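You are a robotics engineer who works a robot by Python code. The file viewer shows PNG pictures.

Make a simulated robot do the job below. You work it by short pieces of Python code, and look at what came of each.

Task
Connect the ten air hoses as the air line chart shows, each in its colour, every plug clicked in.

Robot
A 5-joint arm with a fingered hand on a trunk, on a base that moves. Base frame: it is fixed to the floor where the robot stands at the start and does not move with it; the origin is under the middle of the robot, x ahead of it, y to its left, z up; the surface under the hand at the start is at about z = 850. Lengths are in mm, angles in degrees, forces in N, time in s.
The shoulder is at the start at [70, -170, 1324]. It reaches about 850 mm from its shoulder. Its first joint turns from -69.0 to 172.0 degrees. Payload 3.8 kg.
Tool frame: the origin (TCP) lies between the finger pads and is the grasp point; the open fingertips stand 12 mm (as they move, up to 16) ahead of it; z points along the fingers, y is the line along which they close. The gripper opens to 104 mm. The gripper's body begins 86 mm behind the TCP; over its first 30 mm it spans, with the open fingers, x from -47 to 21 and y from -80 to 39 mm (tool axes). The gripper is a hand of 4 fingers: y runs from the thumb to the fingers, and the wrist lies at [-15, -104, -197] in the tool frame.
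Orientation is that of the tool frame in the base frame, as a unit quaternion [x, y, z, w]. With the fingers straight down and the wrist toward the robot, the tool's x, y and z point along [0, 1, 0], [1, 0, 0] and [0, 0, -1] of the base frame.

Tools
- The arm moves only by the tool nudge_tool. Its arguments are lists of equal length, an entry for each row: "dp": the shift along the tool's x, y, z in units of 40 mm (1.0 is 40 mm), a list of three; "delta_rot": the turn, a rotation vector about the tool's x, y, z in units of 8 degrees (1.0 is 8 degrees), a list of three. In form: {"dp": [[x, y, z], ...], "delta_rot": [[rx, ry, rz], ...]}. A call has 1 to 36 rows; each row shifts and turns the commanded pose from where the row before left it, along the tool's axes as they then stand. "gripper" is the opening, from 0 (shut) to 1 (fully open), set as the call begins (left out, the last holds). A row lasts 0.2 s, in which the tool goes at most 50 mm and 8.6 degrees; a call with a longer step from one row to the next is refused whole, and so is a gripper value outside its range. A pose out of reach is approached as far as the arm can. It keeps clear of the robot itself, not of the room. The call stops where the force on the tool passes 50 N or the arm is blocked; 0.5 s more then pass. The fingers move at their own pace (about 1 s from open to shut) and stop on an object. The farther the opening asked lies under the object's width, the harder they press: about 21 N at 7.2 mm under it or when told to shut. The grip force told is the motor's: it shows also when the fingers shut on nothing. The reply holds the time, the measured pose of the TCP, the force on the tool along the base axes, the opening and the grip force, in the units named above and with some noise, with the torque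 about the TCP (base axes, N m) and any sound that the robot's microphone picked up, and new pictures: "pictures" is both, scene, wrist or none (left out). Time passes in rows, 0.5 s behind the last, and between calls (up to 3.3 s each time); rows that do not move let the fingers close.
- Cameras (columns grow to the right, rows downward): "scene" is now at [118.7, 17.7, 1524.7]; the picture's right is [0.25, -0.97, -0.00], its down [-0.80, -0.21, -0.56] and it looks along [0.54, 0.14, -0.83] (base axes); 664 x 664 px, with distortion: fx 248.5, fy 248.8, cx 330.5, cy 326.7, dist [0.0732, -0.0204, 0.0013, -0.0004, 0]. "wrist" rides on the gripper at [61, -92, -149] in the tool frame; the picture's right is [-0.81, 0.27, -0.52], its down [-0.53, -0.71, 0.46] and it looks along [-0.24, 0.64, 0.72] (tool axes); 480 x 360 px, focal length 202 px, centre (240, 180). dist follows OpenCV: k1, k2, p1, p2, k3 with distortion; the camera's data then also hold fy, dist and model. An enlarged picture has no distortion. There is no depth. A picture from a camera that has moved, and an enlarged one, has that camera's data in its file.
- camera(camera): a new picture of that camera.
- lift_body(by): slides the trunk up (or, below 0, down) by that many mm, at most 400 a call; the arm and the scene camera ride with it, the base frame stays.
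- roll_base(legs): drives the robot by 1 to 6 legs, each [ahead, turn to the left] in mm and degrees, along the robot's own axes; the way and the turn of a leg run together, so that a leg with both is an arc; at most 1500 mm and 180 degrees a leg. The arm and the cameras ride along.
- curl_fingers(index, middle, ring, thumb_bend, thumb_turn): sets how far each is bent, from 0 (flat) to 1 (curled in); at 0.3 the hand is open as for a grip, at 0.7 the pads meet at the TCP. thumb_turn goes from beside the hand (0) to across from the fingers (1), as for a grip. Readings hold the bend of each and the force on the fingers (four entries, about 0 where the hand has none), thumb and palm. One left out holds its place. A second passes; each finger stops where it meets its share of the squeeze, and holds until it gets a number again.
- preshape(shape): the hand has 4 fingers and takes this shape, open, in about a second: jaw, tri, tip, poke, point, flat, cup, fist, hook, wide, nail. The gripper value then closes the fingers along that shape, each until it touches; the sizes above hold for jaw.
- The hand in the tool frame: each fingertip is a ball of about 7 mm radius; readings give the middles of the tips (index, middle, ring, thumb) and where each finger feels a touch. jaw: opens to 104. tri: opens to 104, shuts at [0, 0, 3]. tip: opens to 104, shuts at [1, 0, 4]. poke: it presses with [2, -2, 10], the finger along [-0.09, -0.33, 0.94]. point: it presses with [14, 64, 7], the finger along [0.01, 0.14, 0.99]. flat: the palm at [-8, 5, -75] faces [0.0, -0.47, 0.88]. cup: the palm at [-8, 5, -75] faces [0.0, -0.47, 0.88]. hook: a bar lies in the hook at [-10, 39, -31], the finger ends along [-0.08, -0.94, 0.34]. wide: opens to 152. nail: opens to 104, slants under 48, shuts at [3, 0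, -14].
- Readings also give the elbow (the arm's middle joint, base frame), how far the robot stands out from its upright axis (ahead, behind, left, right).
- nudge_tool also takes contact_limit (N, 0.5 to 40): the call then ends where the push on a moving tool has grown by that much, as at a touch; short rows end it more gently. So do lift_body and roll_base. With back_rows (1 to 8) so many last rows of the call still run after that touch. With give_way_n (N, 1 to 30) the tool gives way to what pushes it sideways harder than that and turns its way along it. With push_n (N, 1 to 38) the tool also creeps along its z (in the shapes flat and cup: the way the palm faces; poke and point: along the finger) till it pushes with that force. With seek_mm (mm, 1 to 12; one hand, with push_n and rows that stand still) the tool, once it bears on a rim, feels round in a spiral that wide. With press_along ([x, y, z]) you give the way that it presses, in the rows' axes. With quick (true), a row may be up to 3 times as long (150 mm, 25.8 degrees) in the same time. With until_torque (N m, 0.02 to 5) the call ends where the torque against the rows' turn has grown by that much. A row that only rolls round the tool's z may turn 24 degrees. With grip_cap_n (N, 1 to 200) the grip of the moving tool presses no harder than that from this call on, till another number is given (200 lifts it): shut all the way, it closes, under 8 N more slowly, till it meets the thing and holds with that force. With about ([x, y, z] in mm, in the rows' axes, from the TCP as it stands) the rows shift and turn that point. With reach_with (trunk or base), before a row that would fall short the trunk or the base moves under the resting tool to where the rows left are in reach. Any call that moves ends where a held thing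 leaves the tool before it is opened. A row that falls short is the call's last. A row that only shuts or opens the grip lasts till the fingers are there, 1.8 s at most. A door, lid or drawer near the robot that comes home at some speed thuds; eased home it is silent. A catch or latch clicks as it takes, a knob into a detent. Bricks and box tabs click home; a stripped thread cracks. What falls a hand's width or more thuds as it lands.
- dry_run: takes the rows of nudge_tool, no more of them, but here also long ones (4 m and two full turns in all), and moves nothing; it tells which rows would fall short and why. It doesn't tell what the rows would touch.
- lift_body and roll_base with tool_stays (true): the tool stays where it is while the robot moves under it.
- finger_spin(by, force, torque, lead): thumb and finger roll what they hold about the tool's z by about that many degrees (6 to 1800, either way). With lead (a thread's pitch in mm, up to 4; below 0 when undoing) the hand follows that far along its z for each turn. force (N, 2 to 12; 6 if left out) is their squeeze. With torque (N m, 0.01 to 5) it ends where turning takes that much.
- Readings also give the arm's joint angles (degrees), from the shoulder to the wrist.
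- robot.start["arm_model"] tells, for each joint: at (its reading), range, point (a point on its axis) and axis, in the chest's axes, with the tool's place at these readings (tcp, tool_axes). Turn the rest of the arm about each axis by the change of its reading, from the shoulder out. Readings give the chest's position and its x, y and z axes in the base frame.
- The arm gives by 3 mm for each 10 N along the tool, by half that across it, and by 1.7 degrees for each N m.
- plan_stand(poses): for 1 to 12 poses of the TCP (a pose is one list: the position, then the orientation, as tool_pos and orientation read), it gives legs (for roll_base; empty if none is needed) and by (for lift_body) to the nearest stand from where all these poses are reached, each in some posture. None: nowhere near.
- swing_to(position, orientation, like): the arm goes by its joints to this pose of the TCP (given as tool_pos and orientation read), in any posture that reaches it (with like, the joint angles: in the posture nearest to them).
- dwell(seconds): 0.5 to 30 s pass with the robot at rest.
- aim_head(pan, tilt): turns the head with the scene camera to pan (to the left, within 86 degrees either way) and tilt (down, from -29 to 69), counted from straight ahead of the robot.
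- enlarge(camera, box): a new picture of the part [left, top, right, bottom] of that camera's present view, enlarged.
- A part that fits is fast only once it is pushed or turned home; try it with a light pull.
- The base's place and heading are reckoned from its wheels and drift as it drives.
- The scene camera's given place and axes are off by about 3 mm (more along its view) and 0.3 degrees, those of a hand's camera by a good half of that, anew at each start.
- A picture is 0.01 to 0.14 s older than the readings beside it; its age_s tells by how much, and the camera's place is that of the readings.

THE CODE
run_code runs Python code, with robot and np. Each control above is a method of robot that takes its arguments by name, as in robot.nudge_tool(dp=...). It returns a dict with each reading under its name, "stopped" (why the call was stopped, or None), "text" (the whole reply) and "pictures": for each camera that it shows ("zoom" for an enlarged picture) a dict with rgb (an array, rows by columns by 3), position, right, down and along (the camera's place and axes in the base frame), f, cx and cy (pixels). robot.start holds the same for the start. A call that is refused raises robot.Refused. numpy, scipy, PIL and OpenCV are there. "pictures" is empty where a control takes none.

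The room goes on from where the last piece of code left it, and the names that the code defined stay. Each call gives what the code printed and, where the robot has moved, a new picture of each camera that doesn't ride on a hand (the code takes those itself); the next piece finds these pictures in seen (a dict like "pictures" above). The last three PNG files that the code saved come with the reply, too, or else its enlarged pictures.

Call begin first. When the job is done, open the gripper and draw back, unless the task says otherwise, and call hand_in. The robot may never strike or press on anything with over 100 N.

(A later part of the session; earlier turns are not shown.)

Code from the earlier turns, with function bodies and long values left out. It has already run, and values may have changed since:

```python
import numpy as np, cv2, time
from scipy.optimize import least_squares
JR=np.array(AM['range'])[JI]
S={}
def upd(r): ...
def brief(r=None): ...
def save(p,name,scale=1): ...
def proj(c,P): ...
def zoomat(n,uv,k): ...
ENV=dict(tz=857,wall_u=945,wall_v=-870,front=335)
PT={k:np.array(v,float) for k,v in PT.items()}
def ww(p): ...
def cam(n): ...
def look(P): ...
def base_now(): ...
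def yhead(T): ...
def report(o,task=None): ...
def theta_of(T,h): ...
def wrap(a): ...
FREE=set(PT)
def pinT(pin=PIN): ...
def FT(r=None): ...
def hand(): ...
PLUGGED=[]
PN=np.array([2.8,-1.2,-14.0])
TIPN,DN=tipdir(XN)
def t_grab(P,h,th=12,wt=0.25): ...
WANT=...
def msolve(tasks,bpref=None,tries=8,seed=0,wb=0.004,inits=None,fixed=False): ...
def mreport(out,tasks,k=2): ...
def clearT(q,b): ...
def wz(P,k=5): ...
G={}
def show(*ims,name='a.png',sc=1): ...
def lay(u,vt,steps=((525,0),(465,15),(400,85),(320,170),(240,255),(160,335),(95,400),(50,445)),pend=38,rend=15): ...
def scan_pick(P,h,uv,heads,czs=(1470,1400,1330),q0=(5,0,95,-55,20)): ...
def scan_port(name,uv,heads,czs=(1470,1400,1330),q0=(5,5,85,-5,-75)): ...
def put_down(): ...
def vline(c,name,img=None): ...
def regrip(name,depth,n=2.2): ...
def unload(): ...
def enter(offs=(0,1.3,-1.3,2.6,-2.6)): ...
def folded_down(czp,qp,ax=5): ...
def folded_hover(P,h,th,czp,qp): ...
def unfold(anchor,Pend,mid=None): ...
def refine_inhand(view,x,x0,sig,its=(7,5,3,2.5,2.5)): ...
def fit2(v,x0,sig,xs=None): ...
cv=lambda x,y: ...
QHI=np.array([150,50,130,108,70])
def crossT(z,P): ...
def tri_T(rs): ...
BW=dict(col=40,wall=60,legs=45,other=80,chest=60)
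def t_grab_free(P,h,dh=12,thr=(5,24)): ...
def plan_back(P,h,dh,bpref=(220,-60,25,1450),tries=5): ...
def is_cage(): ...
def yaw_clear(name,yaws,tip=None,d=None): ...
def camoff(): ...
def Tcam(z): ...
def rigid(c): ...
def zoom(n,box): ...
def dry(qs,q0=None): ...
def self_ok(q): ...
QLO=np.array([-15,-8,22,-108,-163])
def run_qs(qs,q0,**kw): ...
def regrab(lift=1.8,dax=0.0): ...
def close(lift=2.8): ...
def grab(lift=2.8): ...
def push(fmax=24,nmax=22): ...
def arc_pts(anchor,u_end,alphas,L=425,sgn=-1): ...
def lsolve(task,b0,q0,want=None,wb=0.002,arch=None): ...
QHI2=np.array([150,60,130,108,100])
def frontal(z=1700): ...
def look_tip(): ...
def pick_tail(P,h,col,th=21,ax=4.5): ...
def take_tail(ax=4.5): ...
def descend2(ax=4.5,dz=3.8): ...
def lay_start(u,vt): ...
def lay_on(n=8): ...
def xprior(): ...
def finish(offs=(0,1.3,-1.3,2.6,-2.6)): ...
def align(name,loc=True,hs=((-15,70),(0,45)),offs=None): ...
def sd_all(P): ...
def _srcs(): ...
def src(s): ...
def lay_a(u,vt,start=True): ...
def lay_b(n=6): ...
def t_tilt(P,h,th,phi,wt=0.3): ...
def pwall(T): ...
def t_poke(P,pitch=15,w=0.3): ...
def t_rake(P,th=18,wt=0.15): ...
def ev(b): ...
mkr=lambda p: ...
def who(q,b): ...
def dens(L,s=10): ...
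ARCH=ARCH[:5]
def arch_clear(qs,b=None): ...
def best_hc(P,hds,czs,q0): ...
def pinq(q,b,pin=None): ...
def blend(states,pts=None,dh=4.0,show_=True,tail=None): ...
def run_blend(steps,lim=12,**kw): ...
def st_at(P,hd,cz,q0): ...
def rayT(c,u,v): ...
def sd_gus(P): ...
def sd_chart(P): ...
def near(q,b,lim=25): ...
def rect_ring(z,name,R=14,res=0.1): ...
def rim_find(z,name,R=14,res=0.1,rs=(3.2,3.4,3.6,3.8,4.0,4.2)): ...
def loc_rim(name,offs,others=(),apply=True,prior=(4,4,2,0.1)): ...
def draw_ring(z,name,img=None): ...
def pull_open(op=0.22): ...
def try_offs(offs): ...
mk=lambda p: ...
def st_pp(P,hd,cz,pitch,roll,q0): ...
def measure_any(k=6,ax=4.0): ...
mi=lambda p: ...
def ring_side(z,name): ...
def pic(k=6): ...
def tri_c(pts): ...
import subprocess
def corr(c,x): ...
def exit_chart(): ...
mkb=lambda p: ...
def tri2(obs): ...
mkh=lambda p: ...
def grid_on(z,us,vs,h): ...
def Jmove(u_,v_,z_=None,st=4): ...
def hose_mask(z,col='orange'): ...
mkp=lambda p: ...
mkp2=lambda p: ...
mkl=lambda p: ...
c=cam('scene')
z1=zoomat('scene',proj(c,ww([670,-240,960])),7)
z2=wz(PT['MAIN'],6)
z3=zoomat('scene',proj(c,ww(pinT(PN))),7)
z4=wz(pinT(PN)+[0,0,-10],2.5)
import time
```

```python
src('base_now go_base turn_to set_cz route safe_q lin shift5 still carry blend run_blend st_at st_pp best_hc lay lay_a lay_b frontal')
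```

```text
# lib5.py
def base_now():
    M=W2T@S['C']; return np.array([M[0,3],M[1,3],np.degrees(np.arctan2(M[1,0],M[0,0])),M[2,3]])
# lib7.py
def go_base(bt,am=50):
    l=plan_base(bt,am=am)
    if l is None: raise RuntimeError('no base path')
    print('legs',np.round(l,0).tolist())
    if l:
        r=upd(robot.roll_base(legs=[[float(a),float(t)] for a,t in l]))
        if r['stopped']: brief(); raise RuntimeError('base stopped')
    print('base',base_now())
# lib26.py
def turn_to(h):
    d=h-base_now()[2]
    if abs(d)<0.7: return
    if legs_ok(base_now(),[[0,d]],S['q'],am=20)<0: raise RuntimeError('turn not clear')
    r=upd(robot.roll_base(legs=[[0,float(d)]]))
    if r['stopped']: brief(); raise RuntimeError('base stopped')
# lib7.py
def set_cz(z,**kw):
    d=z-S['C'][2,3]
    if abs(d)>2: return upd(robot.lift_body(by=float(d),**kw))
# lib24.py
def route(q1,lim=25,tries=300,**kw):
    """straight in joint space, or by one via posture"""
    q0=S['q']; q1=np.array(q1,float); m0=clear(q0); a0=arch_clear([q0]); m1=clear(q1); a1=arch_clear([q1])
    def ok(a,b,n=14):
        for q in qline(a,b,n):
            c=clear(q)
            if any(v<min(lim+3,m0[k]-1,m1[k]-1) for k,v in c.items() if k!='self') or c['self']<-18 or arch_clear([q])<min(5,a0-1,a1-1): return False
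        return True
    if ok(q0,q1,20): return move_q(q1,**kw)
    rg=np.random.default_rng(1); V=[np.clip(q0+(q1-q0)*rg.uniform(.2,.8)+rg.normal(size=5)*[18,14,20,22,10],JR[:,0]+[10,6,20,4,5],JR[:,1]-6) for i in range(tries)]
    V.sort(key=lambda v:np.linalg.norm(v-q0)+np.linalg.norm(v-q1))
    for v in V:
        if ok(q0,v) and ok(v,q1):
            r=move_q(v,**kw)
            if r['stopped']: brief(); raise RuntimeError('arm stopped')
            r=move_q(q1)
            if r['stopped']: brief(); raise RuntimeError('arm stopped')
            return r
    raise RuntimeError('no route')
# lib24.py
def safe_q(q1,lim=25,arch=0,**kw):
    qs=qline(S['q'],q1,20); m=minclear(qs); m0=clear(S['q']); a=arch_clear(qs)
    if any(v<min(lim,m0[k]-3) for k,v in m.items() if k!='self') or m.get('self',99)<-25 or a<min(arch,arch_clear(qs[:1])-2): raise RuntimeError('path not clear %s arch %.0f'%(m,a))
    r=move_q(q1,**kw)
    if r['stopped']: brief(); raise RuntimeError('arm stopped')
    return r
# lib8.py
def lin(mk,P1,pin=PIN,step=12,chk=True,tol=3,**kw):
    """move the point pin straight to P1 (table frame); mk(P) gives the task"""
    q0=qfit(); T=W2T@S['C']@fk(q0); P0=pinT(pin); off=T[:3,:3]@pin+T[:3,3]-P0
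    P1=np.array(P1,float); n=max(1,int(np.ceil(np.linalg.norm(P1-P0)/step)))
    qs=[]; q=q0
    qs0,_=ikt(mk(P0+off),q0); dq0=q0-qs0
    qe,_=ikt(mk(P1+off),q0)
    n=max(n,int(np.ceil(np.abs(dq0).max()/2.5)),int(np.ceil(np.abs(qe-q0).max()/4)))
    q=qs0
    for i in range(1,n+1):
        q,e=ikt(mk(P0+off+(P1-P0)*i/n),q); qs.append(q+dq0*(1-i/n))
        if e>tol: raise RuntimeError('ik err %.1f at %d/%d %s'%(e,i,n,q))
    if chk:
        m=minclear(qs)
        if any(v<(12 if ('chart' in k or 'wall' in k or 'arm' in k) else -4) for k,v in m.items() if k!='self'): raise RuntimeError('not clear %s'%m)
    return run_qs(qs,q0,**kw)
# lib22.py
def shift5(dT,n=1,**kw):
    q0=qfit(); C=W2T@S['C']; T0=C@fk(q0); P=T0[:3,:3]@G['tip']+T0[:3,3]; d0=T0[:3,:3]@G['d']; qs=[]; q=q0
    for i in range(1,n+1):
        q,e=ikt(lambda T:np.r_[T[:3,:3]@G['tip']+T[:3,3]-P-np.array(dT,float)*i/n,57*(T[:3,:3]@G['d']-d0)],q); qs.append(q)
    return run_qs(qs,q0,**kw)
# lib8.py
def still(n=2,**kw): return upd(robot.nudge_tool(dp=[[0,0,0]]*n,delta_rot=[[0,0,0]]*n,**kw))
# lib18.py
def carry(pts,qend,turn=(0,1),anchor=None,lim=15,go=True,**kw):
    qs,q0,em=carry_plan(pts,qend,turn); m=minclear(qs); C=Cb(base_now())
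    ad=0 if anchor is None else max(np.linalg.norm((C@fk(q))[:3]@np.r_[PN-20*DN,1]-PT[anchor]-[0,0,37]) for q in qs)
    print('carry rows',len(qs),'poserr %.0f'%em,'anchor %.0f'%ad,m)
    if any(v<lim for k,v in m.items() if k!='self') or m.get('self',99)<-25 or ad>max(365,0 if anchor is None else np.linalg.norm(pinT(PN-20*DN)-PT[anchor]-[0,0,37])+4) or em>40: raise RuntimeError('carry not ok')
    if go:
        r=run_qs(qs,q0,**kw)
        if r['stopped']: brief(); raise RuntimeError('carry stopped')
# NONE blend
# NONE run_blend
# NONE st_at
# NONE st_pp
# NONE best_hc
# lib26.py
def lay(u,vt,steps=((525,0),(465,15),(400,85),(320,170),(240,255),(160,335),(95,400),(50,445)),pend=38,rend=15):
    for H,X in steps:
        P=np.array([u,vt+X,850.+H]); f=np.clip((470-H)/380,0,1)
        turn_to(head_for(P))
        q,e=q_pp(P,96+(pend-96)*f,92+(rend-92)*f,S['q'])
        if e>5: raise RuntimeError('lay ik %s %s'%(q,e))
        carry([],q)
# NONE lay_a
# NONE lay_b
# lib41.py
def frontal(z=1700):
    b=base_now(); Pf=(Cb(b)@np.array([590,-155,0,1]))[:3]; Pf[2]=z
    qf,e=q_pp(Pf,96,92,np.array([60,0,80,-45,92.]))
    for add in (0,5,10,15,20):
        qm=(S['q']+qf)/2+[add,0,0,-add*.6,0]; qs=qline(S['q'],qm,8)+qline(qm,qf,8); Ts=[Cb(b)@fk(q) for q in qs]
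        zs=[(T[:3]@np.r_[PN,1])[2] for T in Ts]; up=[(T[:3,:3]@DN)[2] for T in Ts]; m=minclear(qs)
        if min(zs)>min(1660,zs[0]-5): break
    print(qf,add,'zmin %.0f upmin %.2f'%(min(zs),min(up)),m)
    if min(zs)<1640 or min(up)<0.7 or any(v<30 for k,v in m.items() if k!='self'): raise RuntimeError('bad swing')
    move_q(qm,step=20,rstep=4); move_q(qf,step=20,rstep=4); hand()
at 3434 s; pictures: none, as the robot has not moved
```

```python
src('scene_plug wrist_plug descend descend2 grab regrab pick_tail take_tail is_cage')
```

```text
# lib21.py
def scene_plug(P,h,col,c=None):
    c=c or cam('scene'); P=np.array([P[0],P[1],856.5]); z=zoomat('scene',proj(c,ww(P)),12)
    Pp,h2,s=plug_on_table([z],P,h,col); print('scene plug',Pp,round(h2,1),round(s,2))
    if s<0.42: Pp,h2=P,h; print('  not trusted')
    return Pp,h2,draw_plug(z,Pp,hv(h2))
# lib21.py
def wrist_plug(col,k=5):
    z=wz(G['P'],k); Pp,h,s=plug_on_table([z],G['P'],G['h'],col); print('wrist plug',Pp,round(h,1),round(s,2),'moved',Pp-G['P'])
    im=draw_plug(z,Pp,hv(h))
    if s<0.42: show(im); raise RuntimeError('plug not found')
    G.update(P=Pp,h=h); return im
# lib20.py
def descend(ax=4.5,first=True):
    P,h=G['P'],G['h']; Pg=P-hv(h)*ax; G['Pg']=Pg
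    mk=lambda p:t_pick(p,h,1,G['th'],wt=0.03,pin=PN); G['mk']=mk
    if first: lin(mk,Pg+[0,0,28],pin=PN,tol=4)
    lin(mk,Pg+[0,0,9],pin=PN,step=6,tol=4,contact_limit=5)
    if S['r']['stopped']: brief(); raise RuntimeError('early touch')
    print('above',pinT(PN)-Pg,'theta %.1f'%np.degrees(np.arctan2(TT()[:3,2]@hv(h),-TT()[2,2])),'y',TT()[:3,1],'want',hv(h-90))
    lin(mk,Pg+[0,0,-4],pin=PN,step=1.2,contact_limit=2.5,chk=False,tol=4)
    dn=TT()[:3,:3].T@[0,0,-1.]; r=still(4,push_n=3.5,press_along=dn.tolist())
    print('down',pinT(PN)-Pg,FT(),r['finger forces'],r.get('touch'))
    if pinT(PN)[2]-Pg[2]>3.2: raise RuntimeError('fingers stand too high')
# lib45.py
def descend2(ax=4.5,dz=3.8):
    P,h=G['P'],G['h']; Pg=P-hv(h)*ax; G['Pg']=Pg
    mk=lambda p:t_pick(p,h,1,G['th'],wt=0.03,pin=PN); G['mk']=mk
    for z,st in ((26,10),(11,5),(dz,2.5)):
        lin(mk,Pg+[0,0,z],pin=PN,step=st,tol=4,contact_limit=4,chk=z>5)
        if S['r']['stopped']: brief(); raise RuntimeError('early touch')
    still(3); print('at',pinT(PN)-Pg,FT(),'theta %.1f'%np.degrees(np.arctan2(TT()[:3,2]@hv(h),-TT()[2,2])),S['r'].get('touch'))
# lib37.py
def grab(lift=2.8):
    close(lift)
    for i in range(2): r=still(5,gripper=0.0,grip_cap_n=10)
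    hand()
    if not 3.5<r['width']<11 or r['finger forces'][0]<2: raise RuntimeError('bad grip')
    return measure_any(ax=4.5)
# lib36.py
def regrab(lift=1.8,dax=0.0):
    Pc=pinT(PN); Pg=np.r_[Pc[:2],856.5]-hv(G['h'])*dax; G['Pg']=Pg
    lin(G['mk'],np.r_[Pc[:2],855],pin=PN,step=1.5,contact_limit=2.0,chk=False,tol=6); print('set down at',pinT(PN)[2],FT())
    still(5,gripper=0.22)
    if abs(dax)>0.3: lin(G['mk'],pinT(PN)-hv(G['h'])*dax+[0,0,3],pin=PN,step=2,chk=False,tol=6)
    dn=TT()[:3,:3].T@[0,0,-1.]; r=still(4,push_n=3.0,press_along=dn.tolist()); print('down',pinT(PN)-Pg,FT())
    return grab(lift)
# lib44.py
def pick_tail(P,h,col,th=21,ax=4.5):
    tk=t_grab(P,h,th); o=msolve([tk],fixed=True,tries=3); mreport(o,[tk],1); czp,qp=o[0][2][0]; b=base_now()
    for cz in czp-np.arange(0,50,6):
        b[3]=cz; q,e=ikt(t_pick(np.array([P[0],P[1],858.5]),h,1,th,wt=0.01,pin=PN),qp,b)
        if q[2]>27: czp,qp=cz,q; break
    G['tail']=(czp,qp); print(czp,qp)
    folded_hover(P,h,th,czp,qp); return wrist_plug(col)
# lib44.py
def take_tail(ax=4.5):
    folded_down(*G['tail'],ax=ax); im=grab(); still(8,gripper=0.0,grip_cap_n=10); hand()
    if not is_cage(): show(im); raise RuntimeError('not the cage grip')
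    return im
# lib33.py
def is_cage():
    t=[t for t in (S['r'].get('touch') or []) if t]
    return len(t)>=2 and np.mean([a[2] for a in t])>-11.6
at 3434 s; pictures: none, as the robot has not moved
```

```python
src('measure_any look_tip tipT pinT FT align enter push pull_open try_offs pull_release regrip unload vline finish mi')
```

```text
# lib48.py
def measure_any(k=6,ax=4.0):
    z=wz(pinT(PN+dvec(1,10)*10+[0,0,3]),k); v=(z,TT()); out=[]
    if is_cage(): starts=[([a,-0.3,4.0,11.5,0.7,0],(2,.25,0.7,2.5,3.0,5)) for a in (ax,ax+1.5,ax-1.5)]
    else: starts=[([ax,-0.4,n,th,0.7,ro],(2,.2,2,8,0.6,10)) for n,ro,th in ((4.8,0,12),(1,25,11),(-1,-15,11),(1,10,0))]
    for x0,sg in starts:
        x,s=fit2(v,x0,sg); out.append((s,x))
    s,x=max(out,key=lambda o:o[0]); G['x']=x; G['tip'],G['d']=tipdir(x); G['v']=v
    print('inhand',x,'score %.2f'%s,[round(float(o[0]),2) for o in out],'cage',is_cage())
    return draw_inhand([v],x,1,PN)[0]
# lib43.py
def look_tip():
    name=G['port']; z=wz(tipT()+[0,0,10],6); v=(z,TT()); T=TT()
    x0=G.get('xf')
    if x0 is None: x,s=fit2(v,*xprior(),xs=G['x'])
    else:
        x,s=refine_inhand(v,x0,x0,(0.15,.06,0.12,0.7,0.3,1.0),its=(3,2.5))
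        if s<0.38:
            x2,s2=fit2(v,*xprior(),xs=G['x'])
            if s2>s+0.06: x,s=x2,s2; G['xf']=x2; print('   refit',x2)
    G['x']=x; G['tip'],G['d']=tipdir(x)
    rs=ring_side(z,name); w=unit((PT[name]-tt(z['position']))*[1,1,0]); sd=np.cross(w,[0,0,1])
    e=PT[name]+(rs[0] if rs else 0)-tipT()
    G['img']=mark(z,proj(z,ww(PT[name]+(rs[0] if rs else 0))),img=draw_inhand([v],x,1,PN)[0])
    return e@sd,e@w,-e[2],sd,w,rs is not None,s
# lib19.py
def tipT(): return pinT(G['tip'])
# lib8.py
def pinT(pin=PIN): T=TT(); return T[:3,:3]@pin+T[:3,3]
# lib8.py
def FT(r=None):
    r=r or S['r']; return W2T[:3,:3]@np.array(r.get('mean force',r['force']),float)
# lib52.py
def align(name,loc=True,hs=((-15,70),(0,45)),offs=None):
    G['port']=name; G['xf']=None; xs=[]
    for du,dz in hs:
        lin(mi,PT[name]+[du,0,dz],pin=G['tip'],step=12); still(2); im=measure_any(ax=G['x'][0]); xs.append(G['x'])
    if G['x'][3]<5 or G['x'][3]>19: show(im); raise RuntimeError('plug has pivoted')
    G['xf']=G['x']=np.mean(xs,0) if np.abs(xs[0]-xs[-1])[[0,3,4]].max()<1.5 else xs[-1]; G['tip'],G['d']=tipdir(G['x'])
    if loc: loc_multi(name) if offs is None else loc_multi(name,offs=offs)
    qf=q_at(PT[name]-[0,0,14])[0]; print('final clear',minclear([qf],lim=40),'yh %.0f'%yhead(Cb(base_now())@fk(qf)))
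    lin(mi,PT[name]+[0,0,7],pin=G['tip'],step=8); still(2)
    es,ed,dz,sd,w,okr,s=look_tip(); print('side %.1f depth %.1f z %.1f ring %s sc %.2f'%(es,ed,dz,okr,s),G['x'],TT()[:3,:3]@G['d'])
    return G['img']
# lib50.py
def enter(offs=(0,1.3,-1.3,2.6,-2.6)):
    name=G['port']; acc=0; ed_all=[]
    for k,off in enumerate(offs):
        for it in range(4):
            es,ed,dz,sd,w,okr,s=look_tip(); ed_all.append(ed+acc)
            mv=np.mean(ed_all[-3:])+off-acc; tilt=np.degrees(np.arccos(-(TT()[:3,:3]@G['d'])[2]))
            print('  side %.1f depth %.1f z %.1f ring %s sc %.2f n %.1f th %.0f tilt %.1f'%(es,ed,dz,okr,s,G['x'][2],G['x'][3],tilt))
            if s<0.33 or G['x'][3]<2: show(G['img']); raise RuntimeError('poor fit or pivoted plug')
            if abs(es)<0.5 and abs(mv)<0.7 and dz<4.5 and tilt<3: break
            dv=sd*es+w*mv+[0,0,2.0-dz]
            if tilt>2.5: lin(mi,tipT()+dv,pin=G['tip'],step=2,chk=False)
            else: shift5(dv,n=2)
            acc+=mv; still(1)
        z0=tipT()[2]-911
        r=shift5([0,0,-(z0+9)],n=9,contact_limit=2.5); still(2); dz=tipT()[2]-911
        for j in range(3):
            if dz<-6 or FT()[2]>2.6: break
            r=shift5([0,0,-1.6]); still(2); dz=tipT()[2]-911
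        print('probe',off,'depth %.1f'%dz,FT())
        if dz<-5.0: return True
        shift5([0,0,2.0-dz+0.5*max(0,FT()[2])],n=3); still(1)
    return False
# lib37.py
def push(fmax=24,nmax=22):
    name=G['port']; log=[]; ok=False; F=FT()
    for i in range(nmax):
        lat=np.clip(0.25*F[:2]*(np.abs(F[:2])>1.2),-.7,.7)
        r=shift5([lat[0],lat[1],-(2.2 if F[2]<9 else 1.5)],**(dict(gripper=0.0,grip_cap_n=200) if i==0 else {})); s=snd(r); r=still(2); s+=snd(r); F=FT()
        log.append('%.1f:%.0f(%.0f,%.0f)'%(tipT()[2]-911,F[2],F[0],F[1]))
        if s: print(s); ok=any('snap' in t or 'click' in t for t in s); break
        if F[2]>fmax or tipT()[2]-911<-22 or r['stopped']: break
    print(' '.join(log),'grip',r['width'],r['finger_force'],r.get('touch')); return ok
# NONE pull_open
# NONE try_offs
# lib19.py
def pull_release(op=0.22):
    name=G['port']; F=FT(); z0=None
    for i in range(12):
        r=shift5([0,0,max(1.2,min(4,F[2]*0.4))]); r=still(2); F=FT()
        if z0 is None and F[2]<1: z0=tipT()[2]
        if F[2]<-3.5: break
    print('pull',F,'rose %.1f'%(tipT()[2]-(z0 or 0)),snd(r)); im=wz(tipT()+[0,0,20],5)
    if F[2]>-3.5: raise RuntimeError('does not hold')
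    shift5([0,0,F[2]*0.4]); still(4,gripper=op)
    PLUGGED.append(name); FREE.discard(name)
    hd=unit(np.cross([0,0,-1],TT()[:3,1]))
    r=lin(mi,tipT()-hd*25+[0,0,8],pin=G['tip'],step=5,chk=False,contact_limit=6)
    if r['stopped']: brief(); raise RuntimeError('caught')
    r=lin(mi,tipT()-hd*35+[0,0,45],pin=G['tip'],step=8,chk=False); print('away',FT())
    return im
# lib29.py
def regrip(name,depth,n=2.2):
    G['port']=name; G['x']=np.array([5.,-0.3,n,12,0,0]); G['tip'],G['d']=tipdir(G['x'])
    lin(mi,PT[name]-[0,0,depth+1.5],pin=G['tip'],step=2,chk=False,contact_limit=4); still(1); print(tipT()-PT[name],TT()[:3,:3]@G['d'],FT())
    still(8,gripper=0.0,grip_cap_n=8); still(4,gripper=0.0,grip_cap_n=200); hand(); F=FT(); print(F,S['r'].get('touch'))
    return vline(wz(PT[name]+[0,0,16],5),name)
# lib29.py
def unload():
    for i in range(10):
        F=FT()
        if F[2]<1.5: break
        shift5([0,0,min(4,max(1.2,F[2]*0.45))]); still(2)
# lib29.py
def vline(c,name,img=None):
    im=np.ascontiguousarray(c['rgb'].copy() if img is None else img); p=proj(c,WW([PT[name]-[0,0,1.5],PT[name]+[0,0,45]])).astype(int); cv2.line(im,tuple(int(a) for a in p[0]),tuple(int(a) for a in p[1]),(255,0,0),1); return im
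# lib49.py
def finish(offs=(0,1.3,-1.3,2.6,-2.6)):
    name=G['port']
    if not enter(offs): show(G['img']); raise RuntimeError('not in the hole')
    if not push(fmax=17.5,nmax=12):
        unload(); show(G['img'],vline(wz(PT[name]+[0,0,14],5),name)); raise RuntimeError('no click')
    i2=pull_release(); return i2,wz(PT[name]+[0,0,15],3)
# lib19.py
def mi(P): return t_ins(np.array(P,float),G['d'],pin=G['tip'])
at 3434 s; pictures: none, as the robot has not moved
```

```python
import glob,re,inspect
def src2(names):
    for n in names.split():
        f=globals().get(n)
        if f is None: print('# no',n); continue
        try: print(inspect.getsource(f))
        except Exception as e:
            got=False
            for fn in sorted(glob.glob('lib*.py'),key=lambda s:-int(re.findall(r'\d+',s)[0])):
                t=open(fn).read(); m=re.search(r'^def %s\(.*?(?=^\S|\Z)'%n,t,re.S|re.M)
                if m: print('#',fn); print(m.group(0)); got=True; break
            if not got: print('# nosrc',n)
import os; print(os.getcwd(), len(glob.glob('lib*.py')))
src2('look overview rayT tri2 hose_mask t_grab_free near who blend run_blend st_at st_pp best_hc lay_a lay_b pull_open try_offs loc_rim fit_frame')
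```

```text
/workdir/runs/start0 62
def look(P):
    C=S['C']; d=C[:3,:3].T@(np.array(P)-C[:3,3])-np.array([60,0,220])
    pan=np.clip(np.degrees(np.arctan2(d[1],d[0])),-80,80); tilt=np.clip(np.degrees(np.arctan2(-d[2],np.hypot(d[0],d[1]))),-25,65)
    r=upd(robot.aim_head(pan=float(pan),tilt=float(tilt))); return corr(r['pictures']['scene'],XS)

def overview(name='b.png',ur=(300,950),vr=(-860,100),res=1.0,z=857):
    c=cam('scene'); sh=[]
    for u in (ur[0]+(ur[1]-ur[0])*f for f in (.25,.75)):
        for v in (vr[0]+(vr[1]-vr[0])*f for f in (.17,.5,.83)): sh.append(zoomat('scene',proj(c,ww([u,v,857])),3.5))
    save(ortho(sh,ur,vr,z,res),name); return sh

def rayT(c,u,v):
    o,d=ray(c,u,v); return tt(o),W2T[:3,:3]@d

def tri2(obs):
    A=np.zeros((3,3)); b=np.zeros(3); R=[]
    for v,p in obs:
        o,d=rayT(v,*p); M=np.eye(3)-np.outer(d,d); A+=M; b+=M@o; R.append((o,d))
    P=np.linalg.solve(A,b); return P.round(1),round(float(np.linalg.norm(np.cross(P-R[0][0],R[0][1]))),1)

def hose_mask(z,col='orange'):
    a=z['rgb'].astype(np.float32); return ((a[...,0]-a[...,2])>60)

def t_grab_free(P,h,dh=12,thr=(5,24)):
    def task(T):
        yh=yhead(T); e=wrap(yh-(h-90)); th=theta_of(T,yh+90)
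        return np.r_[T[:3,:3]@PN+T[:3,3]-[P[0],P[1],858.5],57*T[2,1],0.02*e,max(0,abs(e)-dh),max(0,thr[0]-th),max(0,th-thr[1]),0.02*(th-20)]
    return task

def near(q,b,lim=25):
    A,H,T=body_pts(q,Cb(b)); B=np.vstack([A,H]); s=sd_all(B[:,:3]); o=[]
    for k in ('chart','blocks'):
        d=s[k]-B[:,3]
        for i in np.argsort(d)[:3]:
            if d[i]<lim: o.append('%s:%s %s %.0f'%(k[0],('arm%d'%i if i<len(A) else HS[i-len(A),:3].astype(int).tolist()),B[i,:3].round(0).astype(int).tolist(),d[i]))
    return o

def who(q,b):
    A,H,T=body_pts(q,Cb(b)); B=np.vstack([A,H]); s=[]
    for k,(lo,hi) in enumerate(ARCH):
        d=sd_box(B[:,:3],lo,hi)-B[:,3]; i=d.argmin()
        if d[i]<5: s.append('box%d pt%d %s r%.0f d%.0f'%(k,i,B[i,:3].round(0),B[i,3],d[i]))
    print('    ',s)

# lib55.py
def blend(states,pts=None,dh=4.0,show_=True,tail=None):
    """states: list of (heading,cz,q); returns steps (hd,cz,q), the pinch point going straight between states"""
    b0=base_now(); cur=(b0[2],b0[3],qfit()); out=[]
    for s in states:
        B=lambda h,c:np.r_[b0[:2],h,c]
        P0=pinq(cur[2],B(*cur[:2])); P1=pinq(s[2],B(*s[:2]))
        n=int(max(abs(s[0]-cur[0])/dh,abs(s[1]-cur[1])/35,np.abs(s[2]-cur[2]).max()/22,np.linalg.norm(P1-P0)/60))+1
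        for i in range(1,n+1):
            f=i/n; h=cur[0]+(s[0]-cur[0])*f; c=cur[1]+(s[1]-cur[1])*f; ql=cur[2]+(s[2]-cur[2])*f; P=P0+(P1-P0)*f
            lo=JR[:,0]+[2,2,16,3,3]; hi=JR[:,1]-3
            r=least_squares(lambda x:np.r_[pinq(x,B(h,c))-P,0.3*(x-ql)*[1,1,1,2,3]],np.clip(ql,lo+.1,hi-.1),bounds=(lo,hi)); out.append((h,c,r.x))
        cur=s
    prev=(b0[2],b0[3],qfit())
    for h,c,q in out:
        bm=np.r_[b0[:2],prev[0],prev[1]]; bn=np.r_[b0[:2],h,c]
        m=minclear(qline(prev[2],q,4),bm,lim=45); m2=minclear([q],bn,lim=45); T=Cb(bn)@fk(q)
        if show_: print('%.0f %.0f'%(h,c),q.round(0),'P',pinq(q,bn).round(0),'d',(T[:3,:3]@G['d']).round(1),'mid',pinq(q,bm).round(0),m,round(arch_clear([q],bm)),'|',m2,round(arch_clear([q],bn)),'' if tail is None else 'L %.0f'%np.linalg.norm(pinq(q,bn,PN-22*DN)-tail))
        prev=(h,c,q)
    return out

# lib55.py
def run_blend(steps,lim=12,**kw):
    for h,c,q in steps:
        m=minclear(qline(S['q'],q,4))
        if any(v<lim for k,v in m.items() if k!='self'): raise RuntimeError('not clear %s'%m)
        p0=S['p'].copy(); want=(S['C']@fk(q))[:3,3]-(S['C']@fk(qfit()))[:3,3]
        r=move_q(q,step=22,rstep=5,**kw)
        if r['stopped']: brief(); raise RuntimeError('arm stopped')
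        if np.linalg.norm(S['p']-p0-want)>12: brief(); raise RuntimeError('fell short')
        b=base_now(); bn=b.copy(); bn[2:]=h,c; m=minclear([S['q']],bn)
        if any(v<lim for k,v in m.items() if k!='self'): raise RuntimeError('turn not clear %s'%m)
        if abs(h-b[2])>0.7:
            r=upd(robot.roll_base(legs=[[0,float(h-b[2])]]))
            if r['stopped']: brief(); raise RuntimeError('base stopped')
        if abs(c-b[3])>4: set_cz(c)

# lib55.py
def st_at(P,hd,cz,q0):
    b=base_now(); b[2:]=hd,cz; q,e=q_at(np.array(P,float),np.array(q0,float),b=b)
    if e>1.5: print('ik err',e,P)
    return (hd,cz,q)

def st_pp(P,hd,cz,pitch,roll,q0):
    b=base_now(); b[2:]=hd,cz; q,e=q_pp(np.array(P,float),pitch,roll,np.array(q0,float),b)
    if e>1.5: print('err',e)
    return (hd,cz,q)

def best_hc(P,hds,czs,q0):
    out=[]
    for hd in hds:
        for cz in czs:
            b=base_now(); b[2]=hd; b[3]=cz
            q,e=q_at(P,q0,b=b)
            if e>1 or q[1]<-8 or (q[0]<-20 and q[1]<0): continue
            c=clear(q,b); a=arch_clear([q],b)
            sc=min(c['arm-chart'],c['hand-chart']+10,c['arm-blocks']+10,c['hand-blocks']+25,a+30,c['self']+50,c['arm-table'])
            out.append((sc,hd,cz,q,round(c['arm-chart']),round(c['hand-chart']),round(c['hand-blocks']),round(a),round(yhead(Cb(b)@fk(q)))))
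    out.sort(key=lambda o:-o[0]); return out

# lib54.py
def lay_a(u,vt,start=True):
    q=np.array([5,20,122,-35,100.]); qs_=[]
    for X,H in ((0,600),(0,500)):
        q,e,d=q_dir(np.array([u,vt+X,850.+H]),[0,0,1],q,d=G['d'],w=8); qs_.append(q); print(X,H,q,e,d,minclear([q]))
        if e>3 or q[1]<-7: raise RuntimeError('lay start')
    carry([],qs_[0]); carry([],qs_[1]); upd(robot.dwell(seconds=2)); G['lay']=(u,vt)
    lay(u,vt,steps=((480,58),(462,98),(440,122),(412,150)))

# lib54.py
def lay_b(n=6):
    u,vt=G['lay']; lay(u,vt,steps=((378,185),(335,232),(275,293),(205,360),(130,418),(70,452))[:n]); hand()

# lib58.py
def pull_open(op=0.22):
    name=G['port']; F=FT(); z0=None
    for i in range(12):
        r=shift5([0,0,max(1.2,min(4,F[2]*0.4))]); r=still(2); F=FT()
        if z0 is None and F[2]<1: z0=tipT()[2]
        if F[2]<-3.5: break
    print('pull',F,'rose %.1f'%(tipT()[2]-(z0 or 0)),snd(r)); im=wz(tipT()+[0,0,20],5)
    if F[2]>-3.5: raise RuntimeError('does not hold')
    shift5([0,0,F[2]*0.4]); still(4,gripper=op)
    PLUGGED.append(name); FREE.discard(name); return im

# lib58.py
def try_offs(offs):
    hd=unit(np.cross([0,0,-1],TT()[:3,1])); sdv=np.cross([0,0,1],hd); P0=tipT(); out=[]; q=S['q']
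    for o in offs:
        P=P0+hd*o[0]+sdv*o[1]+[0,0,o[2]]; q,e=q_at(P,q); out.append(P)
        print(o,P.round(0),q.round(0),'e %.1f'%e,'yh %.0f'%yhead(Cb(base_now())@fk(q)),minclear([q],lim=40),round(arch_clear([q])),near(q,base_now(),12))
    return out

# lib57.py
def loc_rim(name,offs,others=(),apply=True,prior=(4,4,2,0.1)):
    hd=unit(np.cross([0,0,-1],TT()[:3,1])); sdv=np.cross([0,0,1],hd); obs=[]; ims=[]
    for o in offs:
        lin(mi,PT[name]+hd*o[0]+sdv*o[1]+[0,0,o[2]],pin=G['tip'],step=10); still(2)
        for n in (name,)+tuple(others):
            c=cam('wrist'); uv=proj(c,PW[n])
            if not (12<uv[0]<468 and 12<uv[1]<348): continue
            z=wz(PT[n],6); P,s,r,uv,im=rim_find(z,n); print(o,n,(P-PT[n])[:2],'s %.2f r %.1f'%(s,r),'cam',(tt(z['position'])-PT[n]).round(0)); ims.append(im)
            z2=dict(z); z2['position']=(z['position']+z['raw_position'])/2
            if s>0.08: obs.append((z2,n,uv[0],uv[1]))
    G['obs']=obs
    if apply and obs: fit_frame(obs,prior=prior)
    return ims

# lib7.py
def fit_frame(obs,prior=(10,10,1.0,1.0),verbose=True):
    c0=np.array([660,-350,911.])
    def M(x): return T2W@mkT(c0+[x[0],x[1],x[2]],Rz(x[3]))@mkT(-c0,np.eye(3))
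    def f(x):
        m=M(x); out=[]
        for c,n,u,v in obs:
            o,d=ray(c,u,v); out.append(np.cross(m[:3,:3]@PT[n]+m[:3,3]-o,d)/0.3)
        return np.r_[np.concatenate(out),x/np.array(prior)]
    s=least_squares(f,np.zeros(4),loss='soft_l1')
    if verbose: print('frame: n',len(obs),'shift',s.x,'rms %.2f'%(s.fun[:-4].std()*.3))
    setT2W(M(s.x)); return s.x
at 3434 s; pictures: none, as the robot has not moved
```

```python
upd(robot.dwell(seconds=0.5)); brief(); hand(); print(base_now(), pinT(PN), FT())
c=look(ww([690,-240,1000]))
z1=zoomat('scene',proj(c,ww([690,-250,1030])),2.2)
z2=zoomat('scene',proj(c,ww(pinT(PN))),5)
w=cam('wrist')
save(z1,'a.png'); save(z2,'b.png'); save(w,'c.png',1.5)
```

```text
t 3437.9 p [708.6, 67.9, 1183.7] q [-32.2  71.  108.8  27.  -30.6] F [-0.2, -0.3, -0.1] w 4.4 ff 4.2 base [240.4, -229.8, 66.1] cz 1479.4 stop None
   >> mean force: [0.25, 0.04, -0.09] | touch: [[4.0, 4.0, -8.7], -, -, [4.0, -7.9, -8.1]]
w 4.4 ff 4.2 fF [6.1, 0.0, 0.1, 0.0, 6.7, 0.0] tips [2.8, 8.9, -12.7] [2.7, -13.7, -13.6]
[ 129.17 -305.96   42.89 1479.79] [ 667.55 -229.85 1184.06] [ 0.25 -0.06 -0.09]
at 3439 s; pictures: scene, a.png, b.png, c.png
```

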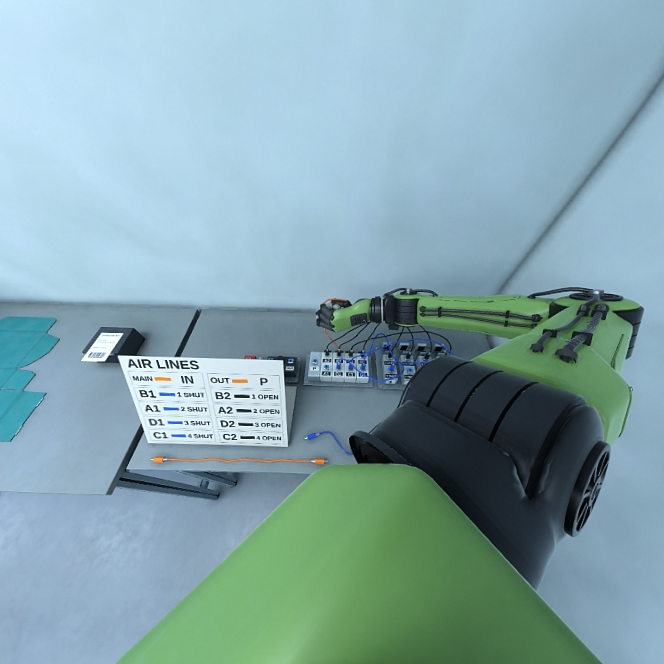

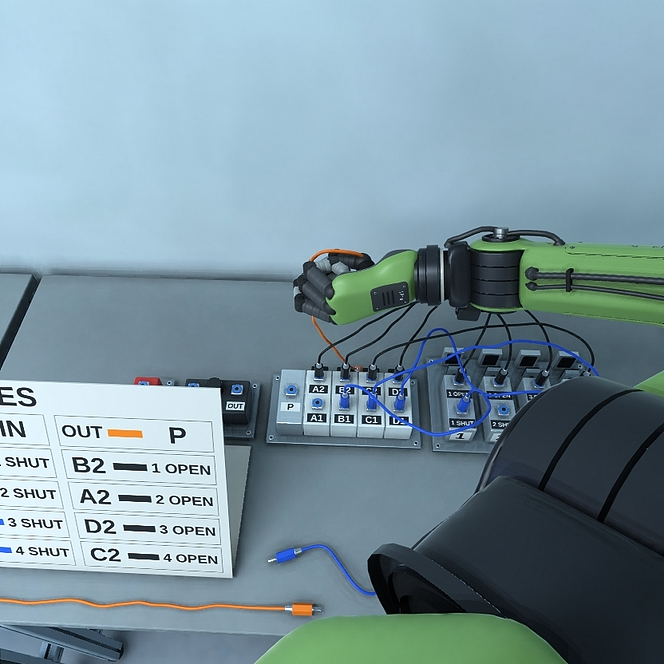

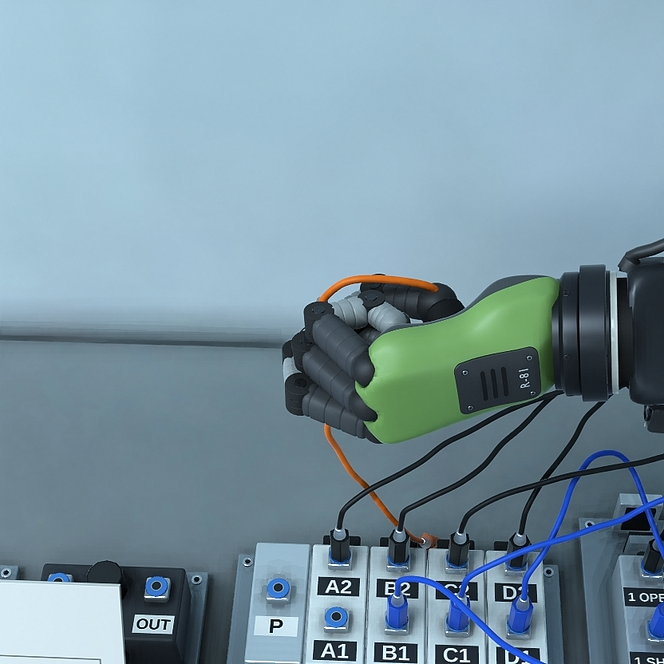

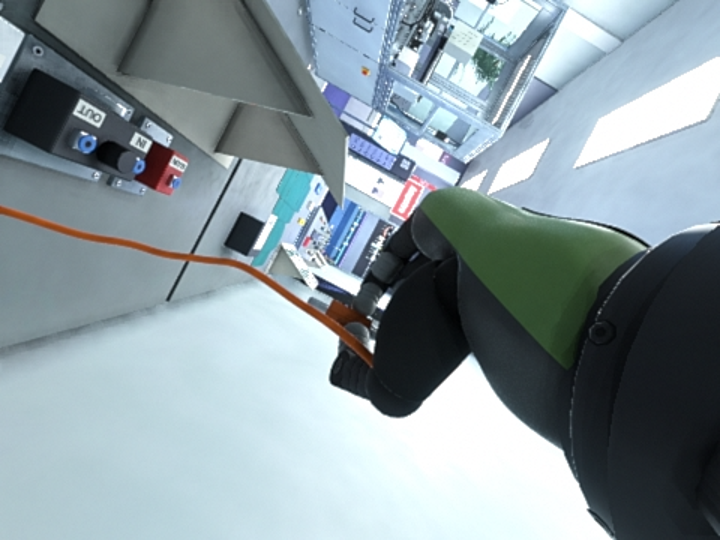

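```python
print(ARCH); print(ENV); print(JR.tolist(),QLO,QHI,QHI2,WANT,BW); print(PN,DN,G['d'],G['tip'],G['x'])
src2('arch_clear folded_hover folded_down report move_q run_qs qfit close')
t0=time.time()
for P,h in (((830,-200),-90),((830,-200),-130),((830,-200),-50),((830,-200),180),((830,-200),0)):
    tk=t_grab(P,h,15); o=msolve([tk],bpref=[130,-305,55,1350],tries=4); print(P,h); mreport(o,[tk],2)
print(time.time()-t0)
```

```text
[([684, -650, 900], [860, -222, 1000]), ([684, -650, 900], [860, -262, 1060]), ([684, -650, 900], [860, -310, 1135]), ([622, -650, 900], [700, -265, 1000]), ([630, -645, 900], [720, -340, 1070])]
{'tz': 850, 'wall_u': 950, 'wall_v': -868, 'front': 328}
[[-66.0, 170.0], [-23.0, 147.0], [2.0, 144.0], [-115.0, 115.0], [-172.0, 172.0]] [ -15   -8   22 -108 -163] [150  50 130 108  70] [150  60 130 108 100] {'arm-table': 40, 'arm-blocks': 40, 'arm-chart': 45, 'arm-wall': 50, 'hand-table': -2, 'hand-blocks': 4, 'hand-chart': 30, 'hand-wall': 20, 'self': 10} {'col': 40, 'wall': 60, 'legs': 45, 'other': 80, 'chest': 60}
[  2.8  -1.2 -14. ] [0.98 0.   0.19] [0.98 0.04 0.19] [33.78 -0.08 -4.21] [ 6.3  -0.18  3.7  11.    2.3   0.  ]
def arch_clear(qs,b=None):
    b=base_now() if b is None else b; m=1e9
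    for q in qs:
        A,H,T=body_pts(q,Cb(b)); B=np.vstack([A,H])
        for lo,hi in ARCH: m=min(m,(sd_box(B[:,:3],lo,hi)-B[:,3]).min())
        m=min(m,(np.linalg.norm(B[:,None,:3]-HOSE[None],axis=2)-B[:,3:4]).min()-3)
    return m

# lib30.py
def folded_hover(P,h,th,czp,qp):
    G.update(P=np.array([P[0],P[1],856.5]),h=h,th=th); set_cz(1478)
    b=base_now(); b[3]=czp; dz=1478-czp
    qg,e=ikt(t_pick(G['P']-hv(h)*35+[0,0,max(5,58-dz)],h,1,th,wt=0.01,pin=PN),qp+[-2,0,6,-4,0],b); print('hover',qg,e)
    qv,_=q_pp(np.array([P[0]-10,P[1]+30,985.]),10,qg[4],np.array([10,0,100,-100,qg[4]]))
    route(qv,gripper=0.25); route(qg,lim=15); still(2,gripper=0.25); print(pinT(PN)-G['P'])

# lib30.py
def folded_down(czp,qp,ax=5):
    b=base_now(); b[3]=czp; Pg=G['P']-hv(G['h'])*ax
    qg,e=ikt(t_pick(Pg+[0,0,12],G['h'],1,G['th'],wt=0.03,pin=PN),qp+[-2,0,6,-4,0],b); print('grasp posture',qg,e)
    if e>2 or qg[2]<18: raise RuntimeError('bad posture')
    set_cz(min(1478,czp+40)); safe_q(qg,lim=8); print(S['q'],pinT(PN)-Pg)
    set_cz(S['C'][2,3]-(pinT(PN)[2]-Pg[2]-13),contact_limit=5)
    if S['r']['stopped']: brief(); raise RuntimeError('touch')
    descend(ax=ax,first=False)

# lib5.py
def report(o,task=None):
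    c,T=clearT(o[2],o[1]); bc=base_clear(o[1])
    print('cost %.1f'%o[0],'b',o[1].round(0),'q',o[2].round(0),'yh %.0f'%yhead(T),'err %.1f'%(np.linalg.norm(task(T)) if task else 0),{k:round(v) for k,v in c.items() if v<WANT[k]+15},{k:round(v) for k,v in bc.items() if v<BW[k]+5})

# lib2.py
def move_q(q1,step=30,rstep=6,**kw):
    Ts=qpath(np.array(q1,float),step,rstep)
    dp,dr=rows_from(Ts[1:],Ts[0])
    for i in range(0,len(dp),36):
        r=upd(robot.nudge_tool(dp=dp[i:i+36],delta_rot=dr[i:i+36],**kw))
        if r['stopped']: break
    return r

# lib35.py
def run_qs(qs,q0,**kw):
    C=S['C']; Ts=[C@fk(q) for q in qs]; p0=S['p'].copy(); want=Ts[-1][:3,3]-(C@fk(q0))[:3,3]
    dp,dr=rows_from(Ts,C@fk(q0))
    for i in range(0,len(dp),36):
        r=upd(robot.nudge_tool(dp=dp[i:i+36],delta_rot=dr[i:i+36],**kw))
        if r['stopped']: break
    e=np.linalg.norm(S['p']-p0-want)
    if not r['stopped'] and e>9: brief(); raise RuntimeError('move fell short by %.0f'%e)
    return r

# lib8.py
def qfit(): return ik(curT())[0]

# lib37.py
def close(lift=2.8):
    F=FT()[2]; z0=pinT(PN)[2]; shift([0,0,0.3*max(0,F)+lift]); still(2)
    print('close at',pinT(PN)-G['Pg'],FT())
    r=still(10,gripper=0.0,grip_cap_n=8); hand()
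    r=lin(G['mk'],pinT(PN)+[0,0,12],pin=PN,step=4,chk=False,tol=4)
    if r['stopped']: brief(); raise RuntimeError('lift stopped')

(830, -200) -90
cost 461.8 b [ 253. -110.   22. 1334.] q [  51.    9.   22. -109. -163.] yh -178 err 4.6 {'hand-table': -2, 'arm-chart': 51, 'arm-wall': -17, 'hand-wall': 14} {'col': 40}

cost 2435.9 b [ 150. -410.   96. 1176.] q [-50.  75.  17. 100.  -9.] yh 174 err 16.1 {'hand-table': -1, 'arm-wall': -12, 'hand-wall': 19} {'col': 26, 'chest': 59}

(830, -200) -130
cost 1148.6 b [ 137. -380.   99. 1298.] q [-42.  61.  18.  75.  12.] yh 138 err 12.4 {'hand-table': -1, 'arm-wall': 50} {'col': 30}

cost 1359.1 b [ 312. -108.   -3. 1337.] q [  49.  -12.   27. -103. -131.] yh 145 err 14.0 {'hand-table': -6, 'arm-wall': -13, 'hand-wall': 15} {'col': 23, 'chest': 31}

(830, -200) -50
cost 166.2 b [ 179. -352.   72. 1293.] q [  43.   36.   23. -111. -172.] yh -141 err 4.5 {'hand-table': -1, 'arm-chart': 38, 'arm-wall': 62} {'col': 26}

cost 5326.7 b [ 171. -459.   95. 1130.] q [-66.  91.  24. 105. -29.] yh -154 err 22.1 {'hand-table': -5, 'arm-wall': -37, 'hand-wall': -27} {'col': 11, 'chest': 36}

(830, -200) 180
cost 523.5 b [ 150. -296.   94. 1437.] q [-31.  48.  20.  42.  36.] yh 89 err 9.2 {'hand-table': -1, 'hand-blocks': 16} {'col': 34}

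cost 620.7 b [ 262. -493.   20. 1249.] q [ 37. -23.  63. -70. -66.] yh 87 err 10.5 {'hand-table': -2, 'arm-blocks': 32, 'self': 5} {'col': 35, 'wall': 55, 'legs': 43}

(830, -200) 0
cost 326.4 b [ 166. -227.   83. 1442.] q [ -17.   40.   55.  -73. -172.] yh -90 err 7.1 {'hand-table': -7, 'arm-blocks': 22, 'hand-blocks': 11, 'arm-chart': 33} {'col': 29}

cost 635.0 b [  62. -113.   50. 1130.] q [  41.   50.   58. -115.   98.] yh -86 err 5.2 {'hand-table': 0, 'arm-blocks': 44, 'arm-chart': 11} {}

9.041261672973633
at 3439 s; pictures: none, as the robot has not moved
```

```python
t0=time.time()
def best_pick(P,h,th=18,tries=4):
    tk=t_grab(P,h,th); o=msolve([tk],bpref=[130,-305,55,1350],tries=tries)
    print(P,h,end=' '); c,b,L=o[0]; b4=np.r_[b,L[0][0]]; print('arch %.0f'%arch_clear([L[0][1]],b4),end=' '); report((c,b4,L[0][1]),tk)
for P in ((760,-170),(790,-120),(760,-100)):
    for h in (-90,-65,-40,-115,60,90,120):
        best_pick(P,h)
print(time.time()-t0)
```

```text
(760, -170) -90 arch 24 cost 16.7 b [ 250. -157.   23. 1375.] q [  46.    1.   22. -108. -152.] yh -180 err 0.6 {'hand-table': 0, 'hand-blocks': -3, 'arm-chart': 45, 'arm-wall': 39} {'col': 40}
(760, -170) -65 arch 30 cost 6.3 b [ 204. -286.   46. 1350.] q [  49.   11.   21. -109. -164.] yh -155 err 0.5 {'hand-table': 0, 'hand-blocks': 0, 'arm-chart': 42} {'col': 38}
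(760, -170) -40 arch 20 cost 123.1 b [ 171. -403.   74. 1328.] q [  39.   29.   32. -113. -172.] yh -131 err 2.8 {'hand-table': 0, 'hand-blocks': -6, 'arm-chart': 30} {'col': 31}
(760, -170) -115 arch -2 cost 76.1 b [ 296.  -51.   -4. 1371.] q [  47.  -10.   21. -106. -145.] yh 156 err 2.0 {'hand-table': 0, 'hand-blocks': -1, 'arm-chart': 41, 'arm-wall': 25} {'col': 37, 'legs': 49, 'chest': 61}
(760, -170) 60 arch -19 cost 5.4 b [  29. -215.   39. 1213.] q [ 24.  28.  86. -81.  70.] yh -30 err 0.2 {'arm-table': 40, 'hand-table': 0, 'arm-blocks': 48, 'hand-blocks': -4} {}
(760, -170) 90 arch -38 cost 24.2 b [ 145. -323.   50. 1391.] q [  5.  23.  81. -54.  59.] yh -0 err 1.5 {'hand-table': 0, 'arm-blocks': 41, 'hand-blocks': -9} {}
(760, -170) 120 arch -61 cost 11.0 b [ 227. -488.   33. 1454.] q [ 34.  -9.  28. -24.  10.] yh 30 err 1.2 {'hand-table': 0, 'arm-blocks': 36, 'hand-blocks': -2, 'self': 10} {'col': 40, 'wall': 60}
(790, -120) -90 arch 74 cost 129.2 b [ 254.  -36.   22. 1381.] q [  46.    7.   20. -105. -160.] yh -179 err 2.4 {'hand-table': -1, 'arm-chart': 41, 'arm-wall': 15} {'col': 38, 'legs': 45}
(790, -120) -65 arch 79 cost 53.2 b [ 208. -145.   47. 1383.] q [  44.   19.   18. -103. -169.] yh -156 err 1.0 {'hand-table': 0, 'arm-chart': 33, 'arm-wall': 51} {'col': 32}
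(790, -120) -40 arch 65 cost 173.6 b [ 180. -107.   68. 1461.] q [  21.   32.   19.  -82. -172.] yh -131 err 4.3 {'hand-table': -1, 'arm-chart': 28} {'col': 28}
(790, -120) -115 arch 36 cost 301.9 b [ 309.  -46.   -0. 1366.] q [  48.  -11.   21. -104. -141.] yh 157 err 5.1 {'hand-table': -2, 'arm-chart': 41, 'arm-wall': 4} {'col': 34, 'legs': 44, 'chest': 55}
(790, -120) 60 arch 31 cost 0.2 b [  29. -197.   42. 1193.] q [ 30.  30.  80. -80.  70.] yh -30 err 0.0 {'arm-table': 40, 'hand-table': 0, 'arm-blocks': 54, 'arm-chart': 48} {}
(790, -120) 90 arch -22 cost 0.7 b [ 148. -326.   50. 1390.] q [ 13.  20.  69. -48.  57.] yh -0 err 0.3 {'hand-table': 0, 'arm-blocks': 38} {}
(790, -120) 120 arch -43 cost 2.5 b [ 221. -488.   36. 1326.] q [ 35.  -9.  53. -49.  14.] yh 30 err 0.6 {'hand-table': 0, 'arm-blocks': 40, 'self': 14} {'col': 40, 'wall': 60}
(760, -100) -90 arch 90 cost 19.1 b [ 256.  -37.   21. 1405.] q [  44.    4.   20. -103. -157.] yh -180 err 0.8 {'hand-table': 0, 'hand-blocks': 10, 'arm-chart': 40, 'arm-wall': 39} {'col': 38, 'legs': 45}
(760, -100) -65 arch 98 cost 35.8 b [ 208. -103.   45. 1426.] q [  39.   17.   18.  -98. -168.] yh -155 err 0.9 {'hand-table': 0, 'hand-blocks': 4, 'arm-chart': 35} {'col': 34}
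(760, -100) -40 arch 65 cost 373.6 b [ 186. -406.   73. 1283.] q [  49.   25.   29. -115. -172.] yh -132 err 4.8 {'hand-table': -2, 'hand-blocks': -4, 'arm-chart': 5} {'col': 17}
(760, -100) -115 arch 54 cost 104.8 b [ 308.  -45.   -0. 1382.] q [  46.  -13.   20. -103. -138.] yh 156 err 2.4 {'hand-table': -1, 'hand-blocks': 12, 'arm-chart': 38, 'arm-wall': 24} {'col': 35, 'legs': 43, 'chest': 64}
(760, -100) 60 arch 52 cost 30.4 b [  54. -181.   44. 1210.] q [ 21.  30.  92. -87.  74.] yh -29 err 1.1 {'arm-table': 35, 'hand-table': 0, 'hand-blocks': 13, 'arm-chart': 31} {}
(760, -100) 90 arch -6 cost 0.0 b [ 139. -315.   52. 1371.] q [  9.  21.  79. -53.  61.] yh -0 err 0.0 {'hand-table': 0, 'arm-blocks': 49, 'hand-blocks': 9} {}
(760, -100) 120 arch -48 cost 3.8 b [ 200. -475.   38. 1323.] q [ 33.  -8.  57. -51.  15.] yh 30 err 0.6 {'hand-table': 0, 'arm-blocks': 35, 'hand-blocks': 16, 'self': 10} {}
47.10661959648132
at 3439 s; pictures: none, as the robot has not moved
```

```python
def pickmap(b3,Ps,seeds,ths=(8,26),lim=3):
    res=[]
    for P in Ps:
        for q0,cz0 in seeds:
            def f(x):
                b=np.r_[b3,x[0]]; q=x[1:]; c,T=clearT(q,b); th=theta_of(T,yhead(T)+90)
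                return np.r_[3*(T[:3,:3]@PN+T[:3,3]-[P[0],P[1],858.5]),170*T[2,1],max(0,ths[0]-th),max(0,th-ths[1]),[max(0,WANT[k]-c[k])*.4 for k in WANT],np.maximum(0,QLO-q),np.maximum(0,q-QHI2),.3*max(0,5-arch_clear([q],b))]
            s=least_squares(f,np.r_[cz0,q0],bounds=(np.r_[1130,JR[:,0]],np.r_[1480,JR[:,1]]),x_scale=np.r_[8,np.ones(5)],max_nfev=40)
            b=np.r_[b3,s.x[0]]; q=s.x[1:]; c,T=clearT(q,b)
            if s.cost<lim: print(P,'cost %.1f cz %.0f'%(s.cost,s.x[0]),q.round(0),'h %.0f th %.0f'%(wrap(yhead(T)+90),theta_of(T,yhead(T)+90)),{k:round(v) for k,v in c.items() if v<WANT[k]},'arch %.0f'%arch_clear([q],b)); res.append((P,s.x))
    return res
t0=time.time()
seeds=[(np.array([30,10,60,-100,-160.]),1400),(np.array([10,20,90,-60,60.]),1350)]
Ps=[(u,v) for u in (450,520) for v in (-200,-280,-360)]+[(760,-150),(760,-60),(760,20),(820,-60)]
for b3 in ([130,-305,63],[45,-282,64],[14,-333,74.5]):
    print(b3); pickmap(b3,Ps,seeds,lim=60)
print(time.time()-t0)
```

```text
[130, -305, 63]
(450, -360) cost 17.8 cz 1480 [ -21.   11.   86. -109. -154.] h -44 th 28 {'arm-chart': 43} arch 68
(520, -360) cost 3.5 cz 1480 [ -17.   17.   81. -106. -163.] h -36 th 27 {'arm-chart': 42} arch 28
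(760, -150) cost 6.6 cz 1426 [ -3.  33.  74. -52.  76.] h 86 th 7 {'hand-blocks': -4} arch 0
(760, -60) cost 0.0 cz 1375 [  5.  30.  77. -56.  74.] h 88 th 14 {'arm-chart': 45} arch 5
(760, 20) cost 0.0 cz 1230 [ 15.  30.  93. -75.  82.] h 80 th 26 {'arm-blocks': 40, 'arm-chart': 45} arch 31
(820, -60) cost 0.0 cz 1367 [ 16.  31.  63. -56.  72.] h 83 th 12 {} arch 5
[45, -282, 64]
(450, -360) cost 17.0 cz 1480 [ -20.   19.   81. -103. -163.] h -33 th 29 {} arch 88
(520, -360) cost 28.2 cz 1480 [ -14.   24.   72.  -98. -168.] h -30 th 31 {'arm-chart': 40} arch 48
(760, -150) cost 0.1 cz 1406 [  6.  37.  59. -53.  96.] h 63 th 15 {'hand-blocks': 4, 'arm-chart': 45} arch 4
(760, -60) cost 25.9 cz 1357 [  7.  37.  66. -42.  98.] h 72 th 31 {'arm-chart': 32} arch 45
(820, -60) cost 0.0 cz 1180 [ 26.  43.  74. -84. 100.] h 48 th 25 {} arch 40
[14, -333, 74.5]
(450, -280) cost 26.1 cz 1452 [ -14.   21.   84. -109. -167.] h -20 th 28 {'arm-chart': 34} arch 155
(450, -360) cost 38.5 cz 1480 [ -22.   22.   79. -100. -163.] h -21 th 31 {} arch 112
(520, -360) cost 45.0 cz 1480 [ -17.   27.   70.  -93. -167.] h -18 th 34 {} arch 72
(760, -150) cost 2.9 cz 1446 [ 14.  40.  26. -24. 100.] h 67 th 22 {'hand-blocks': 1, 'arm-chart': 44} arch -1
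(820, -60) cost 29.7 cz 1130 [ 35.  51.  59. -89. 102.] h 41 th 23 {'arm-chart': 28} arch 63
13.782649993896484
at 3439 s; pictures: none, as the robot has not moved
```

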